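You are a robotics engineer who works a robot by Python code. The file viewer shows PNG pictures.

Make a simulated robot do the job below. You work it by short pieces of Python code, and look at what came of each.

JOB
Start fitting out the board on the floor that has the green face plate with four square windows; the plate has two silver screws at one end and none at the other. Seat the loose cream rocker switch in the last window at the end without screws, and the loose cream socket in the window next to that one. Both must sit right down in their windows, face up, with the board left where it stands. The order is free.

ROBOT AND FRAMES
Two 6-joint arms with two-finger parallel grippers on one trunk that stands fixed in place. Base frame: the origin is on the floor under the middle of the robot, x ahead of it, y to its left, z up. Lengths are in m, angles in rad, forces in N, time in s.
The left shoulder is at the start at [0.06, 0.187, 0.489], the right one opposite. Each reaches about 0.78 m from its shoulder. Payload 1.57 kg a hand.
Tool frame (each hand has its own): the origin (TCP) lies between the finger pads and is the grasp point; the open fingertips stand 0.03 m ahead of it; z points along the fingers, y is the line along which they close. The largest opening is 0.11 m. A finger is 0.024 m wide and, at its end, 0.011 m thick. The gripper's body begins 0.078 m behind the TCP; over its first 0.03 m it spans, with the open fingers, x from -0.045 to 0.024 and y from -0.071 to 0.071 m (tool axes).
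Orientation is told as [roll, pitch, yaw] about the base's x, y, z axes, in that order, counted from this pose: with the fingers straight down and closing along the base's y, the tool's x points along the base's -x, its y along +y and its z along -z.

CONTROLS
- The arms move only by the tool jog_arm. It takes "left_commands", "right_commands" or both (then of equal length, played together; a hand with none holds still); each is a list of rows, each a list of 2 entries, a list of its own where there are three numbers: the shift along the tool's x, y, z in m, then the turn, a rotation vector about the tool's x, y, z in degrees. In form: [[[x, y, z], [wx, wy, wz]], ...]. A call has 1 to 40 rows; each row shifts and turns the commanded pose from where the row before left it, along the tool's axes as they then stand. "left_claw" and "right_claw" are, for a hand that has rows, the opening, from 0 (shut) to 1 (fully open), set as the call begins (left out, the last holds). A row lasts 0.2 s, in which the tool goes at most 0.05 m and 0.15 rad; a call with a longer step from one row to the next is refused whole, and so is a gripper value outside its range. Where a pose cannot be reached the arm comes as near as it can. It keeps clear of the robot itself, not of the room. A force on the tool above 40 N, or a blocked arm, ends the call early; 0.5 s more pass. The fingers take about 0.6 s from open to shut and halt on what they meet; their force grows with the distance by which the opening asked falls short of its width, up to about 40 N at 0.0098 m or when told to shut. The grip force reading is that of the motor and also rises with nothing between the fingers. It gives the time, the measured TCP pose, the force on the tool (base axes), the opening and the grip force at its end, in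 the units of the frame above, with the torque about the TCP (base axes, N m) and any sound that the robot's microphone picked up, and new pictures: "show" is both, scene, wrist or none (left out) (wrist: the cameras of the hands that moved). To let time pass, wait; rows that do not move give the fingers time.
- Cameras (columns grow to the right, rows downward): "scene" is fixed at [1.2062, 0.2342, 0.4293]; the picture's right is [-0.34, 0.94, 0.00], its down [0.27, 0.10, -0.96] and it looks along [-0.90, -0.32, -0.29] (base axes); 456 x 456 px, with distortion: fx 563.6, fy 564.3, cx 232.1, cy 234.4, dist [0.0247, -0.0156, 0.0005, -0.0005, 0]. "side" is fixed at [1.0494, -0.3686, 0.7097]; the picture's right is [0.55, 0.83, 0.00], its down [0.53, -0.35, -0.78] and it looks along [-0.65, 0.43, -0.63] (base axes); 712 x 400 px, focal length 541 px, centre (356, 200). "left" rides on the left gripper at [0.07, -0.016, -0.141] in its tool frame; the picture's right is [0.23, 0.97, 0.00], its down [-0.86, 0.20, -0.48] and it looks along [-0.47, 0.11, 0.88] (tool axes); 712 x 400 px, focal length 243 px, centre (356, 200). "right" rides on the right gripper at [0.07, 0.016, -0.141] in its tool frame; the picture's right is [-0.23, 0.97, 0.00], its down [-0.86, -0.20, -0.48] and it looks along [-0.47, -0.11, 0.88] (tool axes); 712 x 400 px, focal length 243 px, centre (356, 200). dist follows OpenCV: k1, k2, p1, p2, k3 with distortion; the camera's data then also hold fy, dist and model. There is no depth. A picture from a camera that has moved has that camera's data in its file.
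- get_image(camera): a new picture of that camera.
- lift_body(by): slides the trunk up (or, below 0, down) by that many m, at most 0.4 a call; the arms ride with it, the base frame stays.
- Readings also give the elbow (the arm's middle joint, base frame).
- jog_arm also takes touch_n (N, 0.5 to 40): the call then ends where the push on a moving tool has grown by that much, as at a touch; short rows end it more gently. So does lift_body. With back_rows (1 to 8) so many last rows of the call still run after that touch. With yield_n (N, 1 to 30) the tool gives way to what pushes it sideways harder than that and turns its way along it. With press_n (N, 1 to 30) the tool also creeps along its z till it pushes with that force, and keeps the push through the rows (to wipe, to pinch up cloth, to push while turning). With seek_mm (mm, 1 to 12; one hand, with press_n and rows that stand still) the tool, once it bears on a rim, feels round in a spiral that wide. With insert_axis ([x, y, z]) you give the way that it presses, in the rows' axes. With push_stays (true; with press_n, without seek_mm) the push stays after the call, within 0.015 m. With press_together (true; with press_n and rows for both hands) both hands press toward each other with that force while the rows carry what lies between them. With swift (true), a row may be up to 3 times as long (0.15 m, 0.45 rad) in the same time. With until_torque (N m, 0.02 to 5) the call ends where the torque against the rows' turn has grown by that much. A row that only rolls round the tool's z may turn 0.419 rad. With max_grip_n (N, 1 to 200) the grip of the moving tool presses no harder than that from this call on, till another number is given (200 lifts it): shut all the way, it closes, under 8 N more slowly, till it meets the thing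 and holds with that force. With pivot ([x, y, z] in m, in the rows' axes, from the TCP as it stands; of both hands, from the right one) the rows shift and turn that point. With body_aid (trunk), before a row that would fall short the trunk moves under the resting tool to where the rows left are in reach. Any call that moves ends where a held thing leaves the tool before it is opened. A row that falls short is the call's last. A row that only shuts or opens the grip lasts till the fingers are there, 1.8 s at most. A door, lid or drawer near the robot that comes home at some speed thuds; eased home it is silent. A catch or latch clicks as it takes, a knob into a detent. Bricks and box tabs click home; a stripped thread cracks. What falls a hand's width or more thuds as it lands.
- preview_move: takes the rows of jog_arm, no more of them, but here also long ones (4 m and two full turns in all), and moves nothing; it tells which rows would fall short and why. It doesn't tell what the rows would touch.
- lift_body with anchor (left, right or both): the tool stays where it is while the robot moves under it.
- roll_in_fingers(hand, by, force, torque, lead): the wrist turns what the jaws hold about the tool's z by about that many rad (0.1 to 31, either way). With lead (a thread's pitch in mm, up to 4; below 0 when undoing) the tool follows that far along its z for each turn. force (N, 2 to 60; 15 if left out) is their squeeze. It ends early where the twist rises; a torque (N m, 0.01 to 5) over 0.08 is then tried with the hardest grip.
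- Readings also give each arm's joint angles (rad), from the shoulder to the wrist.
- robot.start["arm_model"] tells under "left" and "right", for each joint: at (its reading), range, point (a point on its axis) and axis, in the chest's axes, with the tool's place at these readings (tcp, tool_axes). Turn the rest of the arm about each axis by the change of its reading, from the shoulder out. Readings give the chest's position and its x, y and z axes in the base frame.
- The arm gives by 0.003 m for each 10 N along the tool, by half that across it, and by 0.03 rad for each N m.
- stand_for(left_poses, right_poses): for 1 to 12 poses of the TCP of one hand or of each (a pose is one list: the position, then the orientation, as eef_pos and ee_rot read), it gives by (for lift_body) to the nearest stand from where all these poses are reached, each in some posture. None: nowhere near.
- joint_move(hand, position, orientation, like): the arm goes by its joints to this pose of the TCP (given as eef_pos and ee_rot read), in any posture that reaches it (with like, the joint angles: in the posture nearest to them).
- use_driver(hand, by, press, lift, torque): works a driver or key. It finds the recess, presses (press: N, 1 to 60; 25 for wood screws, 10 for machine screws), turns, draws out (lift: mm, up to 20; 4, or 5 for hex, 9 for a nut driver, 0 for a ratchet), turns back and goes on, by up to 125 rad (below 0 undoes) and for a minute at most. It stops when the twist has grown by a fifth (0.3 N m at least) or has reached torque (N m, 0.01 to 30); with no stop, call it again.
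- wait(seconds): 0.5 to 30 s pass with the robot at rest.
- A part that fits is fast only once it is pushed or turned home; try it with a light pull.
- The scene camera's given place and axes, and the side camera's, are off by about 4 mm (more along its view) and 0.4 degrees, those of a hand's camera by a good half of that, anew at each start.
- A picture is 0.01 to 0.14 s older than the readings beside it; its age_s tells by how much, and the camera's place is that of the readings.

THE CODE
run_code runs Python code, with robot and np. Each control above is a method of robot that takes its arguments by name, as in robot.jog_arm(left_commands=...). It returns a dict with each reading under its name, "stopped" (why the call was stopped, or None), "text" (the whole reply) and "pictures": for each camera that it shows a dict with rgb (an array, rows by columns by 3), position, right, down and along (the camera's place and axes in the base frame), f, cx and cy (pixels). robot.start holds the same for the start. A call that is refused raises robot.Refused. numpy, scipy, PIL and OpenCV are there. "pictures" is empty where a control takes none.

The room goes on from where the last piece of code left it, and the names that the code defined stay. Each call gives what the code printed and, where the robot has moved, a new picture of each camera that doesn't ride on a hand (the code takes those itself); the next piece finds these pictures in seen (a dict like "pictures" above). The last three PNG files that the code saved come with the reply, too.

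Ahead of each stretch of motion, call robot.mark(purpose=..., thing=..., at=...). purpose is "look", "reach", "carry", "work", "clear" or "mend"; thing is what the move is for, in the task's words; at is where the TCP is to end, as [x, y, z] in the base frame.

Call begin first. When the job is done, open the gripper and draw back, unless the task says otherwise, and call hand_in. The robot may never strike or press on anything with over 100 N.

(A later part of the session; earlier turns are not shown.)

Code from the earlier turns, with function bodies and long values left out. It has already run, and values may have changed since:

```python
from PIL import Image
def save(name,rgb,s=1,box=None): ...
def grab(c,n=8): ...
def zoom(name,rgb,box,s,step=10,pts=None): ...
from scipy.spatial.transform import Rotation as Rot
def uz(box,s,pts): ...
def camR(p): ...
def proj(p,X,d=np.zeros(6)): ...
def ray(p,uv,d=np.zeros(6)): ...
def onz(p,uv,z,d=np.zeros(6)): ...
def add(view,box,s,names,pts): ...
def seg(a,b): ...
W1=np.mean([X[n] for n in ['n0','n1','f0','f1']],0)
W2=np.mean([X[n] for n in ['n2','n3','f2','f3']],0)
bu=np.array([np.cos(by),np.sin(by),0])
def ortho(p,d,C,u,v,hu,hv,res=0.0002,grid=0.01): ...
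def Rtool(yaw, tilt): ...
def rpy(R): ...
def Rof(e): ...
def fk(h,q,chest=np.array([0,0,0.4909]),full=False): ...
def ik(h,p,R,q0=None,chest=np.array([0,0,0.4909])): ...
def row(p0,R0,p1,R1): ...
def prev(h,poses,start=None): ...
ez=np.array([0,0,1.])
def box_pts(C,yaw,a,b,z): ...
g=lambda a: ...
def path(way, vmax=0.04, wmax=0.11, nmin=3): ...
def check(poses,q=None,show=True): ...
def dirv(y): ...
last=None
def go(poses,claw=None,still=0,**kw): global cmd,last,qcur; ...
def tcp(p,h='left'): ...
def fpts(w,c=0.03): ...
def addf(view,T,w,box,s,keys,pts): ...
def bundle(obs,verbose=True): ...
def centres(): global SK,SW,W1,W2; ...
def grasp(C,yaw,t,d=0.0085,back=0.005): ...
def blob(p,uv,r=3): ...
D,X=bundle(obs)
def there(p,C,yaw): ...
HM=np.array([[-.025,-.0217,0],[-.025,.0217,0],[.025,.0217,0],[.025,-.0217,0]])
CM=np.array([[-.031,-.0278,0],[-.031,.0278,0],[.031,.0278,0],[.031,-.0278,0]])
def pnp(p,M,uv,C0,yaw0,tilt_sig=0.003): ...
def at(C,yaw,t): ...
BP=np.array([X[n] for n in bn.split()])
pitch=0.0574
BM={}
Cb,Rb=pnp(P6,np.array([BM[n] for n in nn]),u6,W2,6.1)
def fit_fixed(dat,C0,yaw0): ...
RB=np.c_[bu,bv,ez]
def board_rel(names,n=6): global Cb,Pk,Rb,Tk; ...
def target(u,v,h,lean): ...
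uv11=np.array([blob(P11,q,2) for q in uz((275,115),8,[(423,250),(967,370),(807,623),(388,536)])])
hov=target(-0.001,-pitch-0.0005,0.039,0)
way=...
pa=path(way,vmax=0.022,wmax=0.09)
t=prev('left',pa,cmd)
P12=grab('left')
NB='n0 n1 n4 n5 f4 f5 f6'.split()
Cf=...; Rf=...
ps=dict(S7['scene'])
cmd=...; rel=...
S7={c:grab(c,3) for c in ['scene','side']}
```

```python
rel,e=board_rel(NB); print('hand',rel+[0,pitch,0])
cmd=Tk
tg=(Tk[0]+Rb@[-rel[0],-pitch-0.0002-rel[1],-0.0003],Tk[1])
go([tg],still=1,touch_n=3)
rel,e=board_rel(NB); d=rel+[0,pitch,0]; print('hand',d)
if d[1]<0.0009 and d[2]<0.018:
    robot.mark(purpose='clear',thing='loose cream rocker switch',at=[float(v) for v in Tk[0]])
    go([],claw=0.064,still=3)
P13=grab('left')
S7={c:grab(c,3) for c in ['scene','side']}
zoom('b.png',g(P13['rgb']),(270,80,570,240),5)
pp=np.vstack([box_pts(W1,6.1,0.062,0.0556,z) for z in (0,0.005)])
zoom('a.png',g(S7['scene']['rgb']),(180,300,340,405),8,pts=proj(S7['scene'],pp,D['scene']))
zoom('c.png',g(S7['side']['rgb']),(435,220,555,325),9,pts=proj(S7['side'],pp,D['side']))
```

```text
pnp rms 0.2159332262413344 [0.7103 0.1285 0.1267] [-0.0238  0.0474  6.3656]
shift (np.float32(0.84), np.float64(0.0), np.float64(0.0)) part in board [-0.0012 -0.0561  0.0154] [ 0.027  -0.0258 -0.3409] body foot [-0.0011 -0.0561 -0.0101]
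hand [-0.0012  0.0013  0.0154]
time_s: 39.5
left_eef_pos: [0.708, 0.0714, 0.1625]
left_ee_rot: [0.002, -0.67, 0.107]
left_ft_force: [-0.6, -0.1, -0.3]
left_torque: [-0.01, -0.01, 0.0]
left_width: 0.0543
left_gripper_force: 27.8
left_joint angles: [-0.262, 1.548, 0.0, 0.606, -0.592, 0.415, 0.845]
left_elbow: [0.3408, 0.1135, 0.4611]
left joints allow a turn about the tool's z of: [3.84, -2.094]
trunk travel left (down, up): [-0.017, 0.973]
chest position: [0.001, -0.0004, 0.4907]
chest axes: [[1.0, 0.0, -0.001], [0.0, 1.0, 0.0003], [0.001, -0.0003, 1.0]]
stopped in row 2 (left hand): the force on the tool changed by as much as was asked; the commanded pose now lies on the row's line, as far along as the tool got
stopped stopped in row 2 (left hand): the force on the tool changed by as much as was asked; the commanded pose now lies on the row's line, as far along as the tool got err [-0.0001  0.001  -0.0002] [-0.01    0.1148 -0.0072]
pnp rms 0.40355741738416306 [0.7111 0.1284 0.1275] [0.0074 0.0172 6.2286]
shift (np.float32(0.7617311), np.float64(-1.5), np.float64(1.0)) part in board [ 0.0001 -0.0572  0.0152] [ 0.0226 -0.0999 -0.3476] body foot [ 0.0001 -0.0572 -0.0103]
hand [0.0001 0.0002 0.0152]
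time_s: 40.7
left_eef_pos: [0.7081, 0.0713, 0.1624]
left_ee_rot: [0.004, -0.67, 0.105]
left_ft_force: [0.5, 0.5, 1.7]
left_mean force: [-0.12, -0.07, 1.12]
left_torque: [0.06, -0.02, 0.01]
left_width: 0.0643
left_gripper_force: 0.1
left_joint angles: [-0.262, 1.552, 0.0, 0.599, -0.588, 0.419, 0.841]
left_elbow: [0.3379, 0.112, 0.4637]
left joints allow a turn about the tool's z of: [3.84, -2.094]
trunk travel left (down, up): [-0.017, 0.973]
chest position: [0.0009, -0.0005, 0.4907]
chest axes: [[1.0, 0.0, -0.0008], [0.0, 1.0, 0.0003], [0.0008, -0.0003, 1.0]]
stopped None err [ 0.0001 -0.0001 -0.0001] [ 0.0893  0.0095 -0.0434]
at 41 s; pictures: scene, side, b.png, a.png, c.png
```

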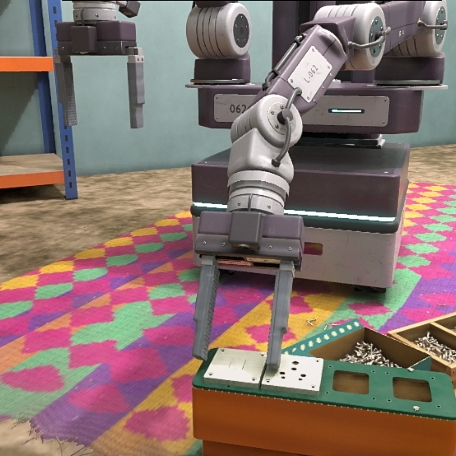

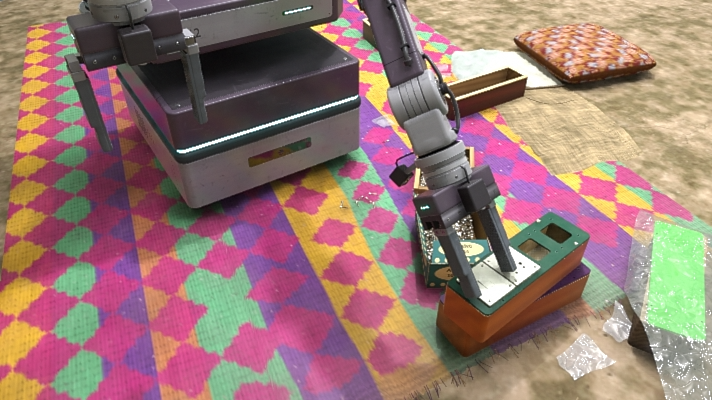

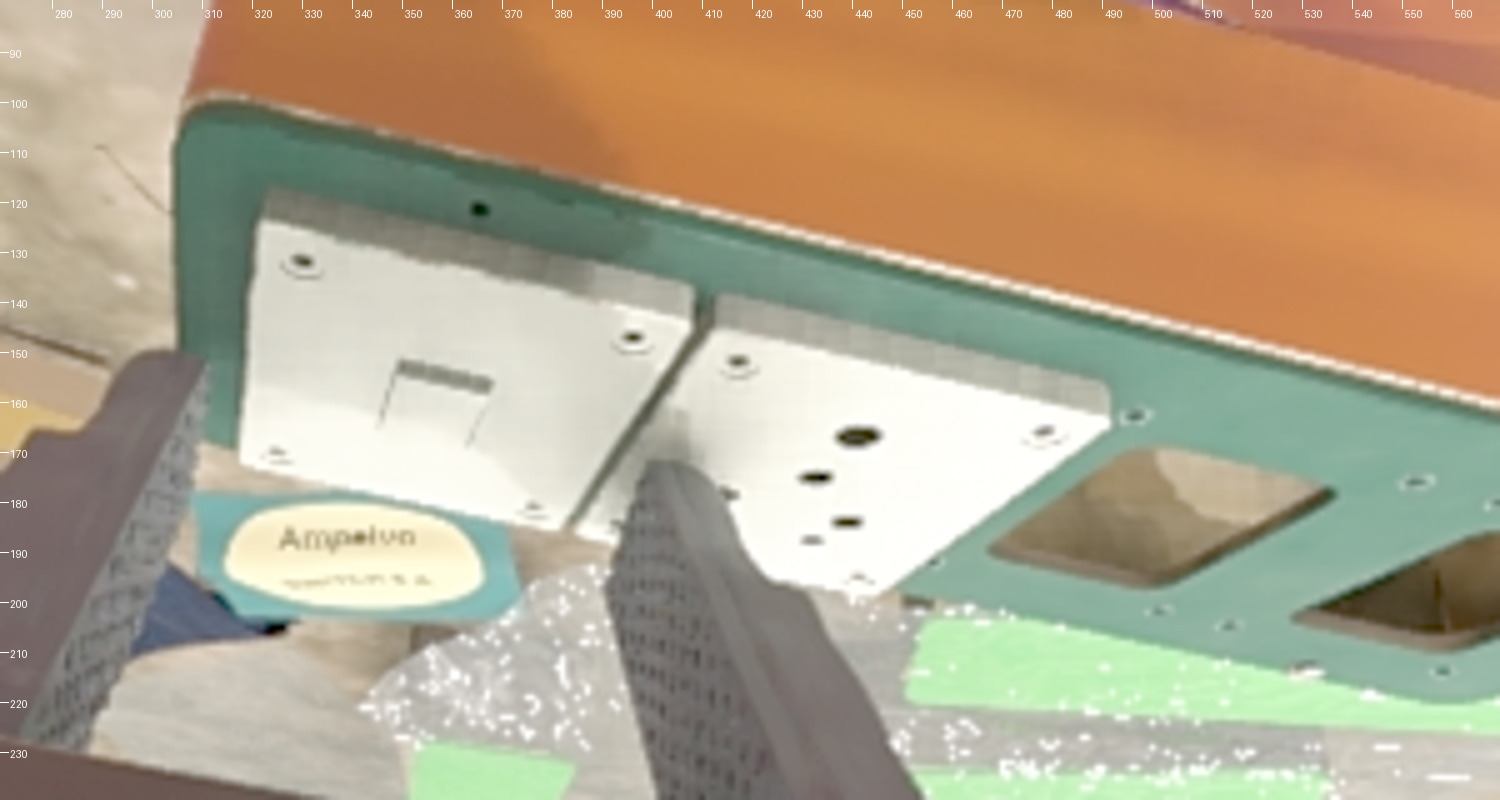

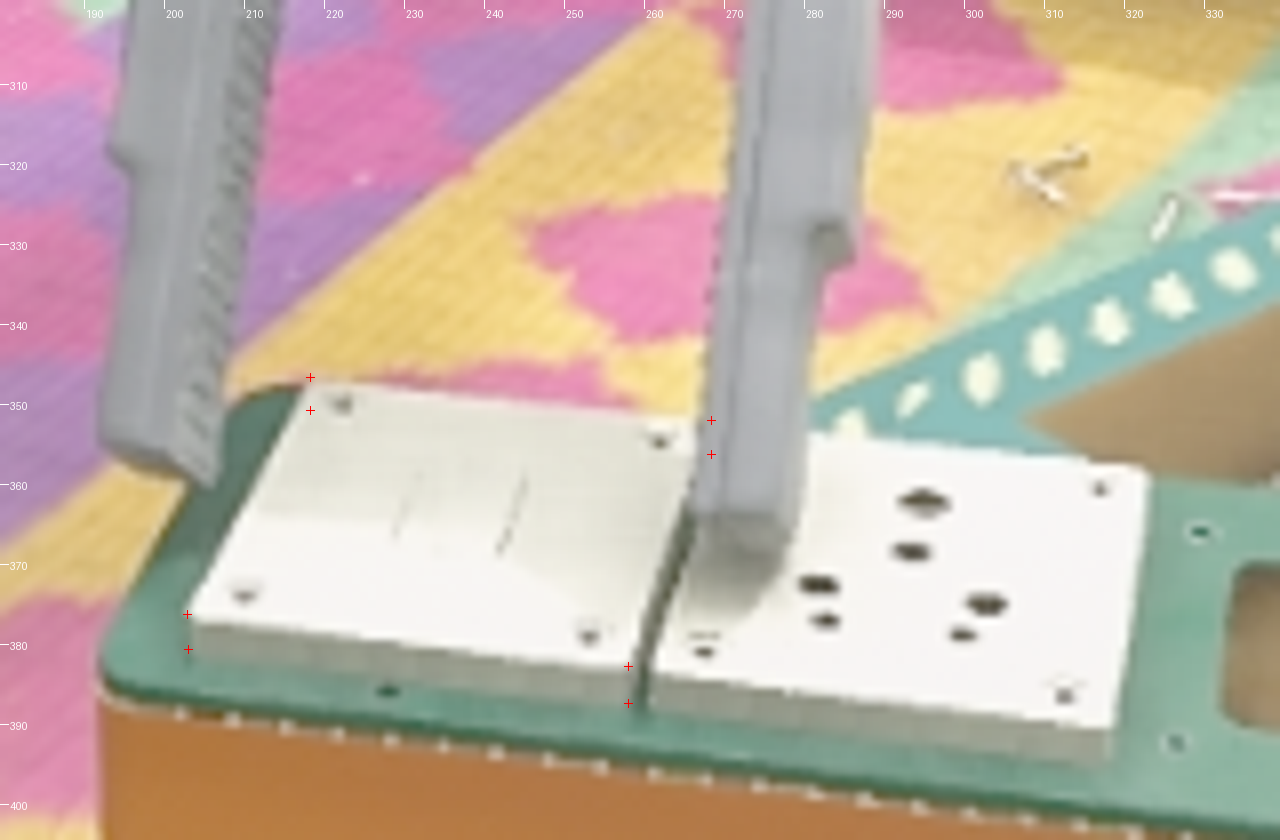

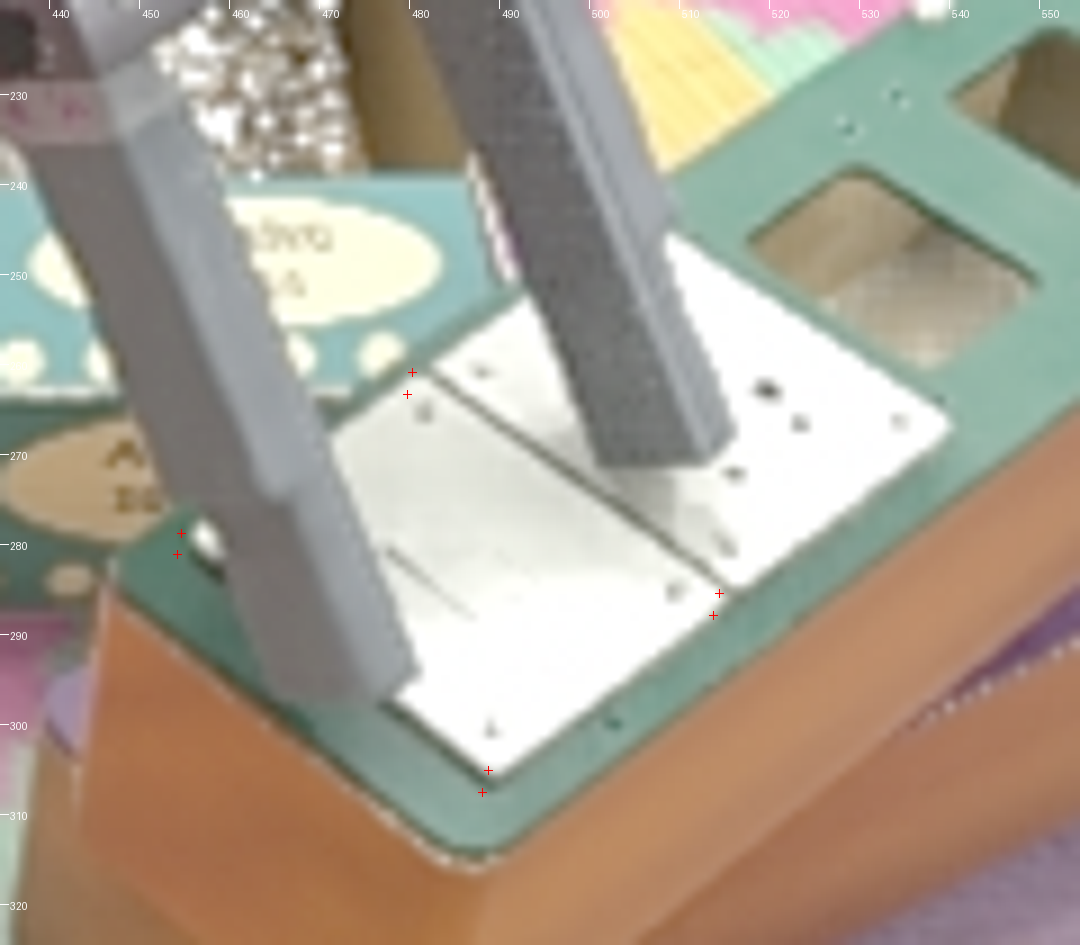

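```python
cmd=tcp(P13); p0,R0=cmd
end=(p0+0.13*ez-0.06*bu,Rtool(6,30))
pa=path([cmd,(p0+0.035*ez-0.008*bu,R0),end],vmax=0.03); check(pa)
t=prev('left',pa,cmd); print(t); assert t.startswith('every')
robot.mark(purpose='clear',thing='board with the green face plate',at=[float(v) for v in end[0]])
go(pa)
S8={c:grab(c,4) for c in ['scene','side']}
zoom('a.png',S8['scene']['rgb'],(180,320,456,456),5,pts=proj(S8['scene'],np.array([X[n] for n in 'n4 n5 n6 n7 f4 f5 f6 f7 sf'.split()]),D['scene']))
zoom('c.png',S8['side']['rgb'],(425,200,605,365),6)
Cf,Rf=fit_fixed([('scene',HM,uz((180,300),8,[(343,404),(659,440),(589,636),(245,595)])),('side',HM[1:],uz((435,220),9,[(424,412),(675,591),(491,729)]))],W1,6)
print('switch',RB.T@(Cf-W1),Rot.from_matrix(RB.T@Rf).as_euler('xyz',degrees=True))
Cf,Rf=fit_fixed([('scene',HM[1:],uz((180,300),8,[(1101,488),(1064,695),(704,651)])),('side',HM[[0,2,3]],uz((435,220),9,[(482,372),(899,421),(729,547)]))],W2,6)
print('socket',RB.T@(Cf-W2),Rot.from_matrix(RB.T@Rf).as_euler('xyz',degrees=True))
```

```text
[0.707 0.071 0.173] [-0.26  1.5   0.66 -0.61  0.41  0.86] dq 0.06 0.0
[0.703 0.07  0.192] [-0.27  1.41  0.79 -0.66  0.38  0.92] dq 0.13 0.0
[0.694 0.069 0.219] [-0.27  1.29  0.94 -0.7   0.37  0.97] dq 0.15 0.0
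[0.681 0.068 0.245] [-0.28  1.18  1.04 -0.63  0.39  0.9 ] dq 0.11 0.0
[0.667 0.066 0.27 ] [-0.28  1.09  1.1  -0.5   0.45  0.78] dq 0.12 0.0
[0.655 0.065 0.286] [-0.28  1.03  1.13 -0.42  0.5   0.71] dq 0.08 0.0
[0.649 0.064 0.293] [-0.28  1.01  1.14 -0.38  0.53  0.67] dq 0.04 0.0
every row is in reach
time_s: 42.5
left_eef_pos: [0.6491, 0.0644, 0.2938]
left_ee_rot: [-0.001, -0.522, 0.107]
left_ft_force: [1.0, 0.1, 0.5]
left_torque: [0.01, -0.01, 0.01]
left_width: 0.0643
left_gripper_force: 0.0
left_joint angles: [-0.283, 1.004, 0.0, 1.155, -0.387, 0.524, 0.679]
left_elbow: [0.3076, 0.1172, 0.6162]
left joints allow a turn about the tool's z of: [3.665, -2.269]
trunk travel left (down, up): [-0.017, 0.973]
chest position: [0.0009, -0.0004, 0.4907]
chest axes: [[1.0, 0.0, -0.0009], [0.0, 1.0, 0.0003], [0.0009, -0.0003, 1.0]]
stopped None err [-0.0001  0.0001  0.0005] [-0.059   0.0858  0.102 ]
rms 0.10384219535613974
switch [0.0014 0.0002 0.0057] [-0.0199 -0.237  -0.1222]
rms 0.09928193370343608
socket [0.0011 0.001  0.0052] [ 0.2575 -0.1739 -0.4838]
at 43 s; pictures: scene, side, a.png, c.png
```

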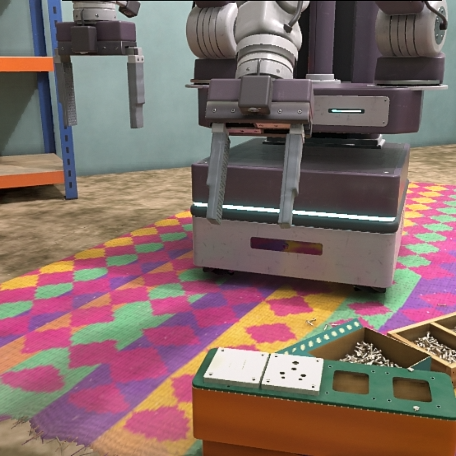

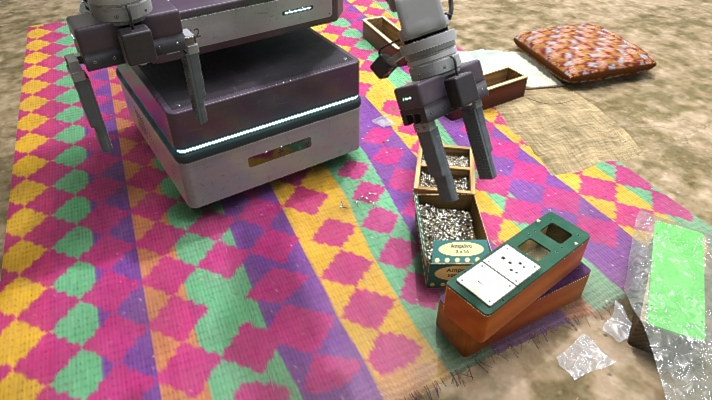

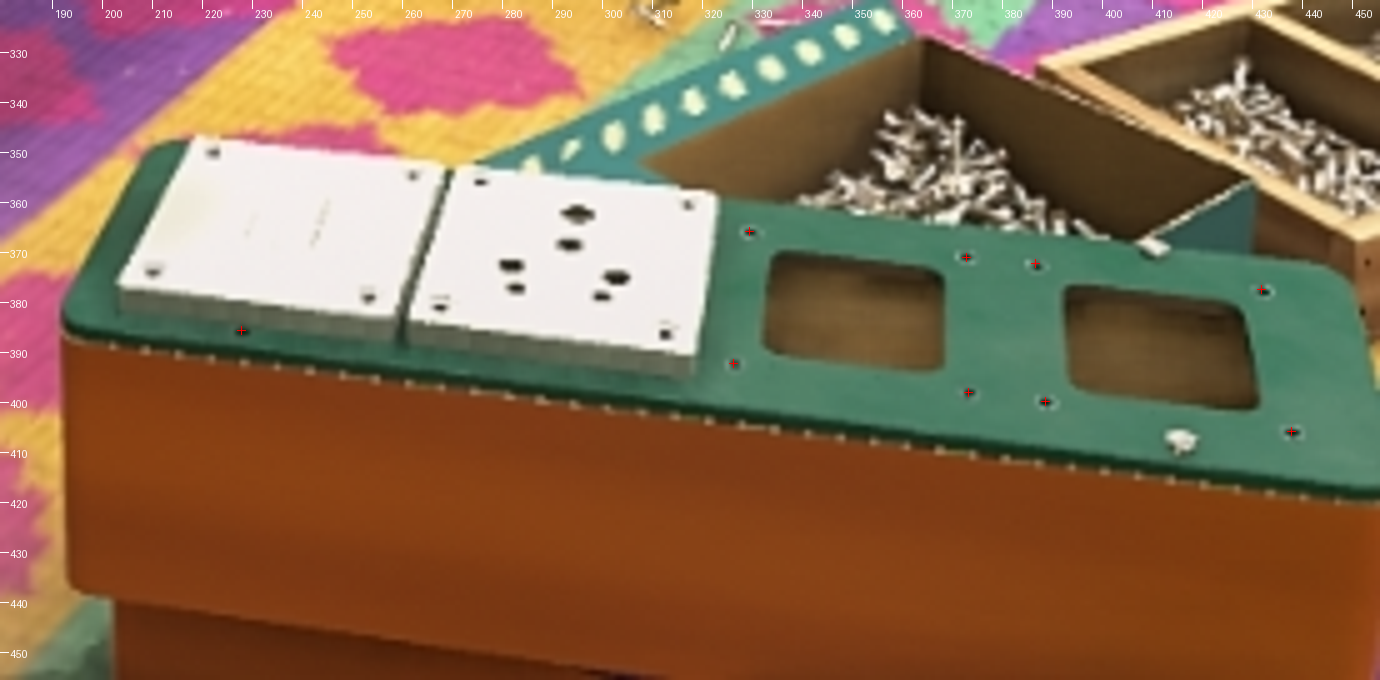

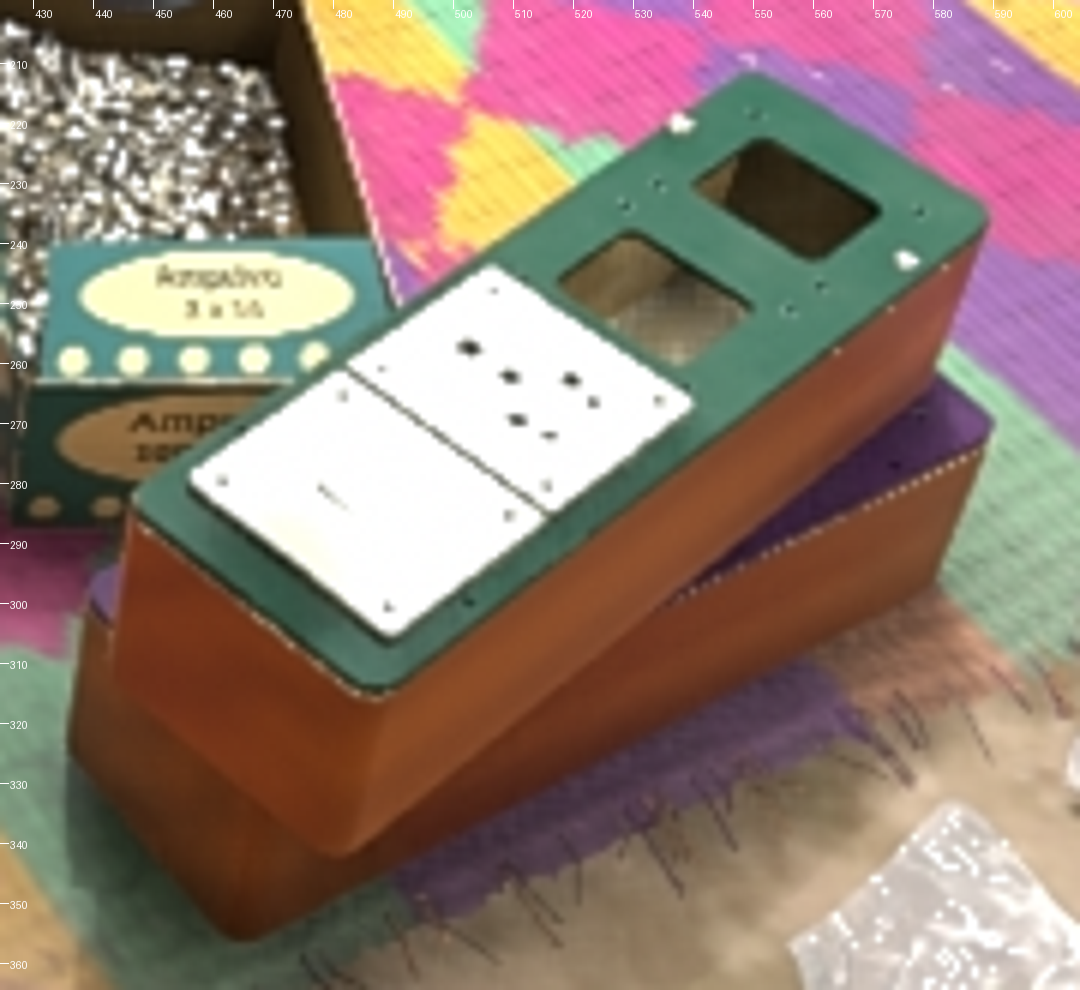

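Request:
hand_in()

```text
Handed in.
```

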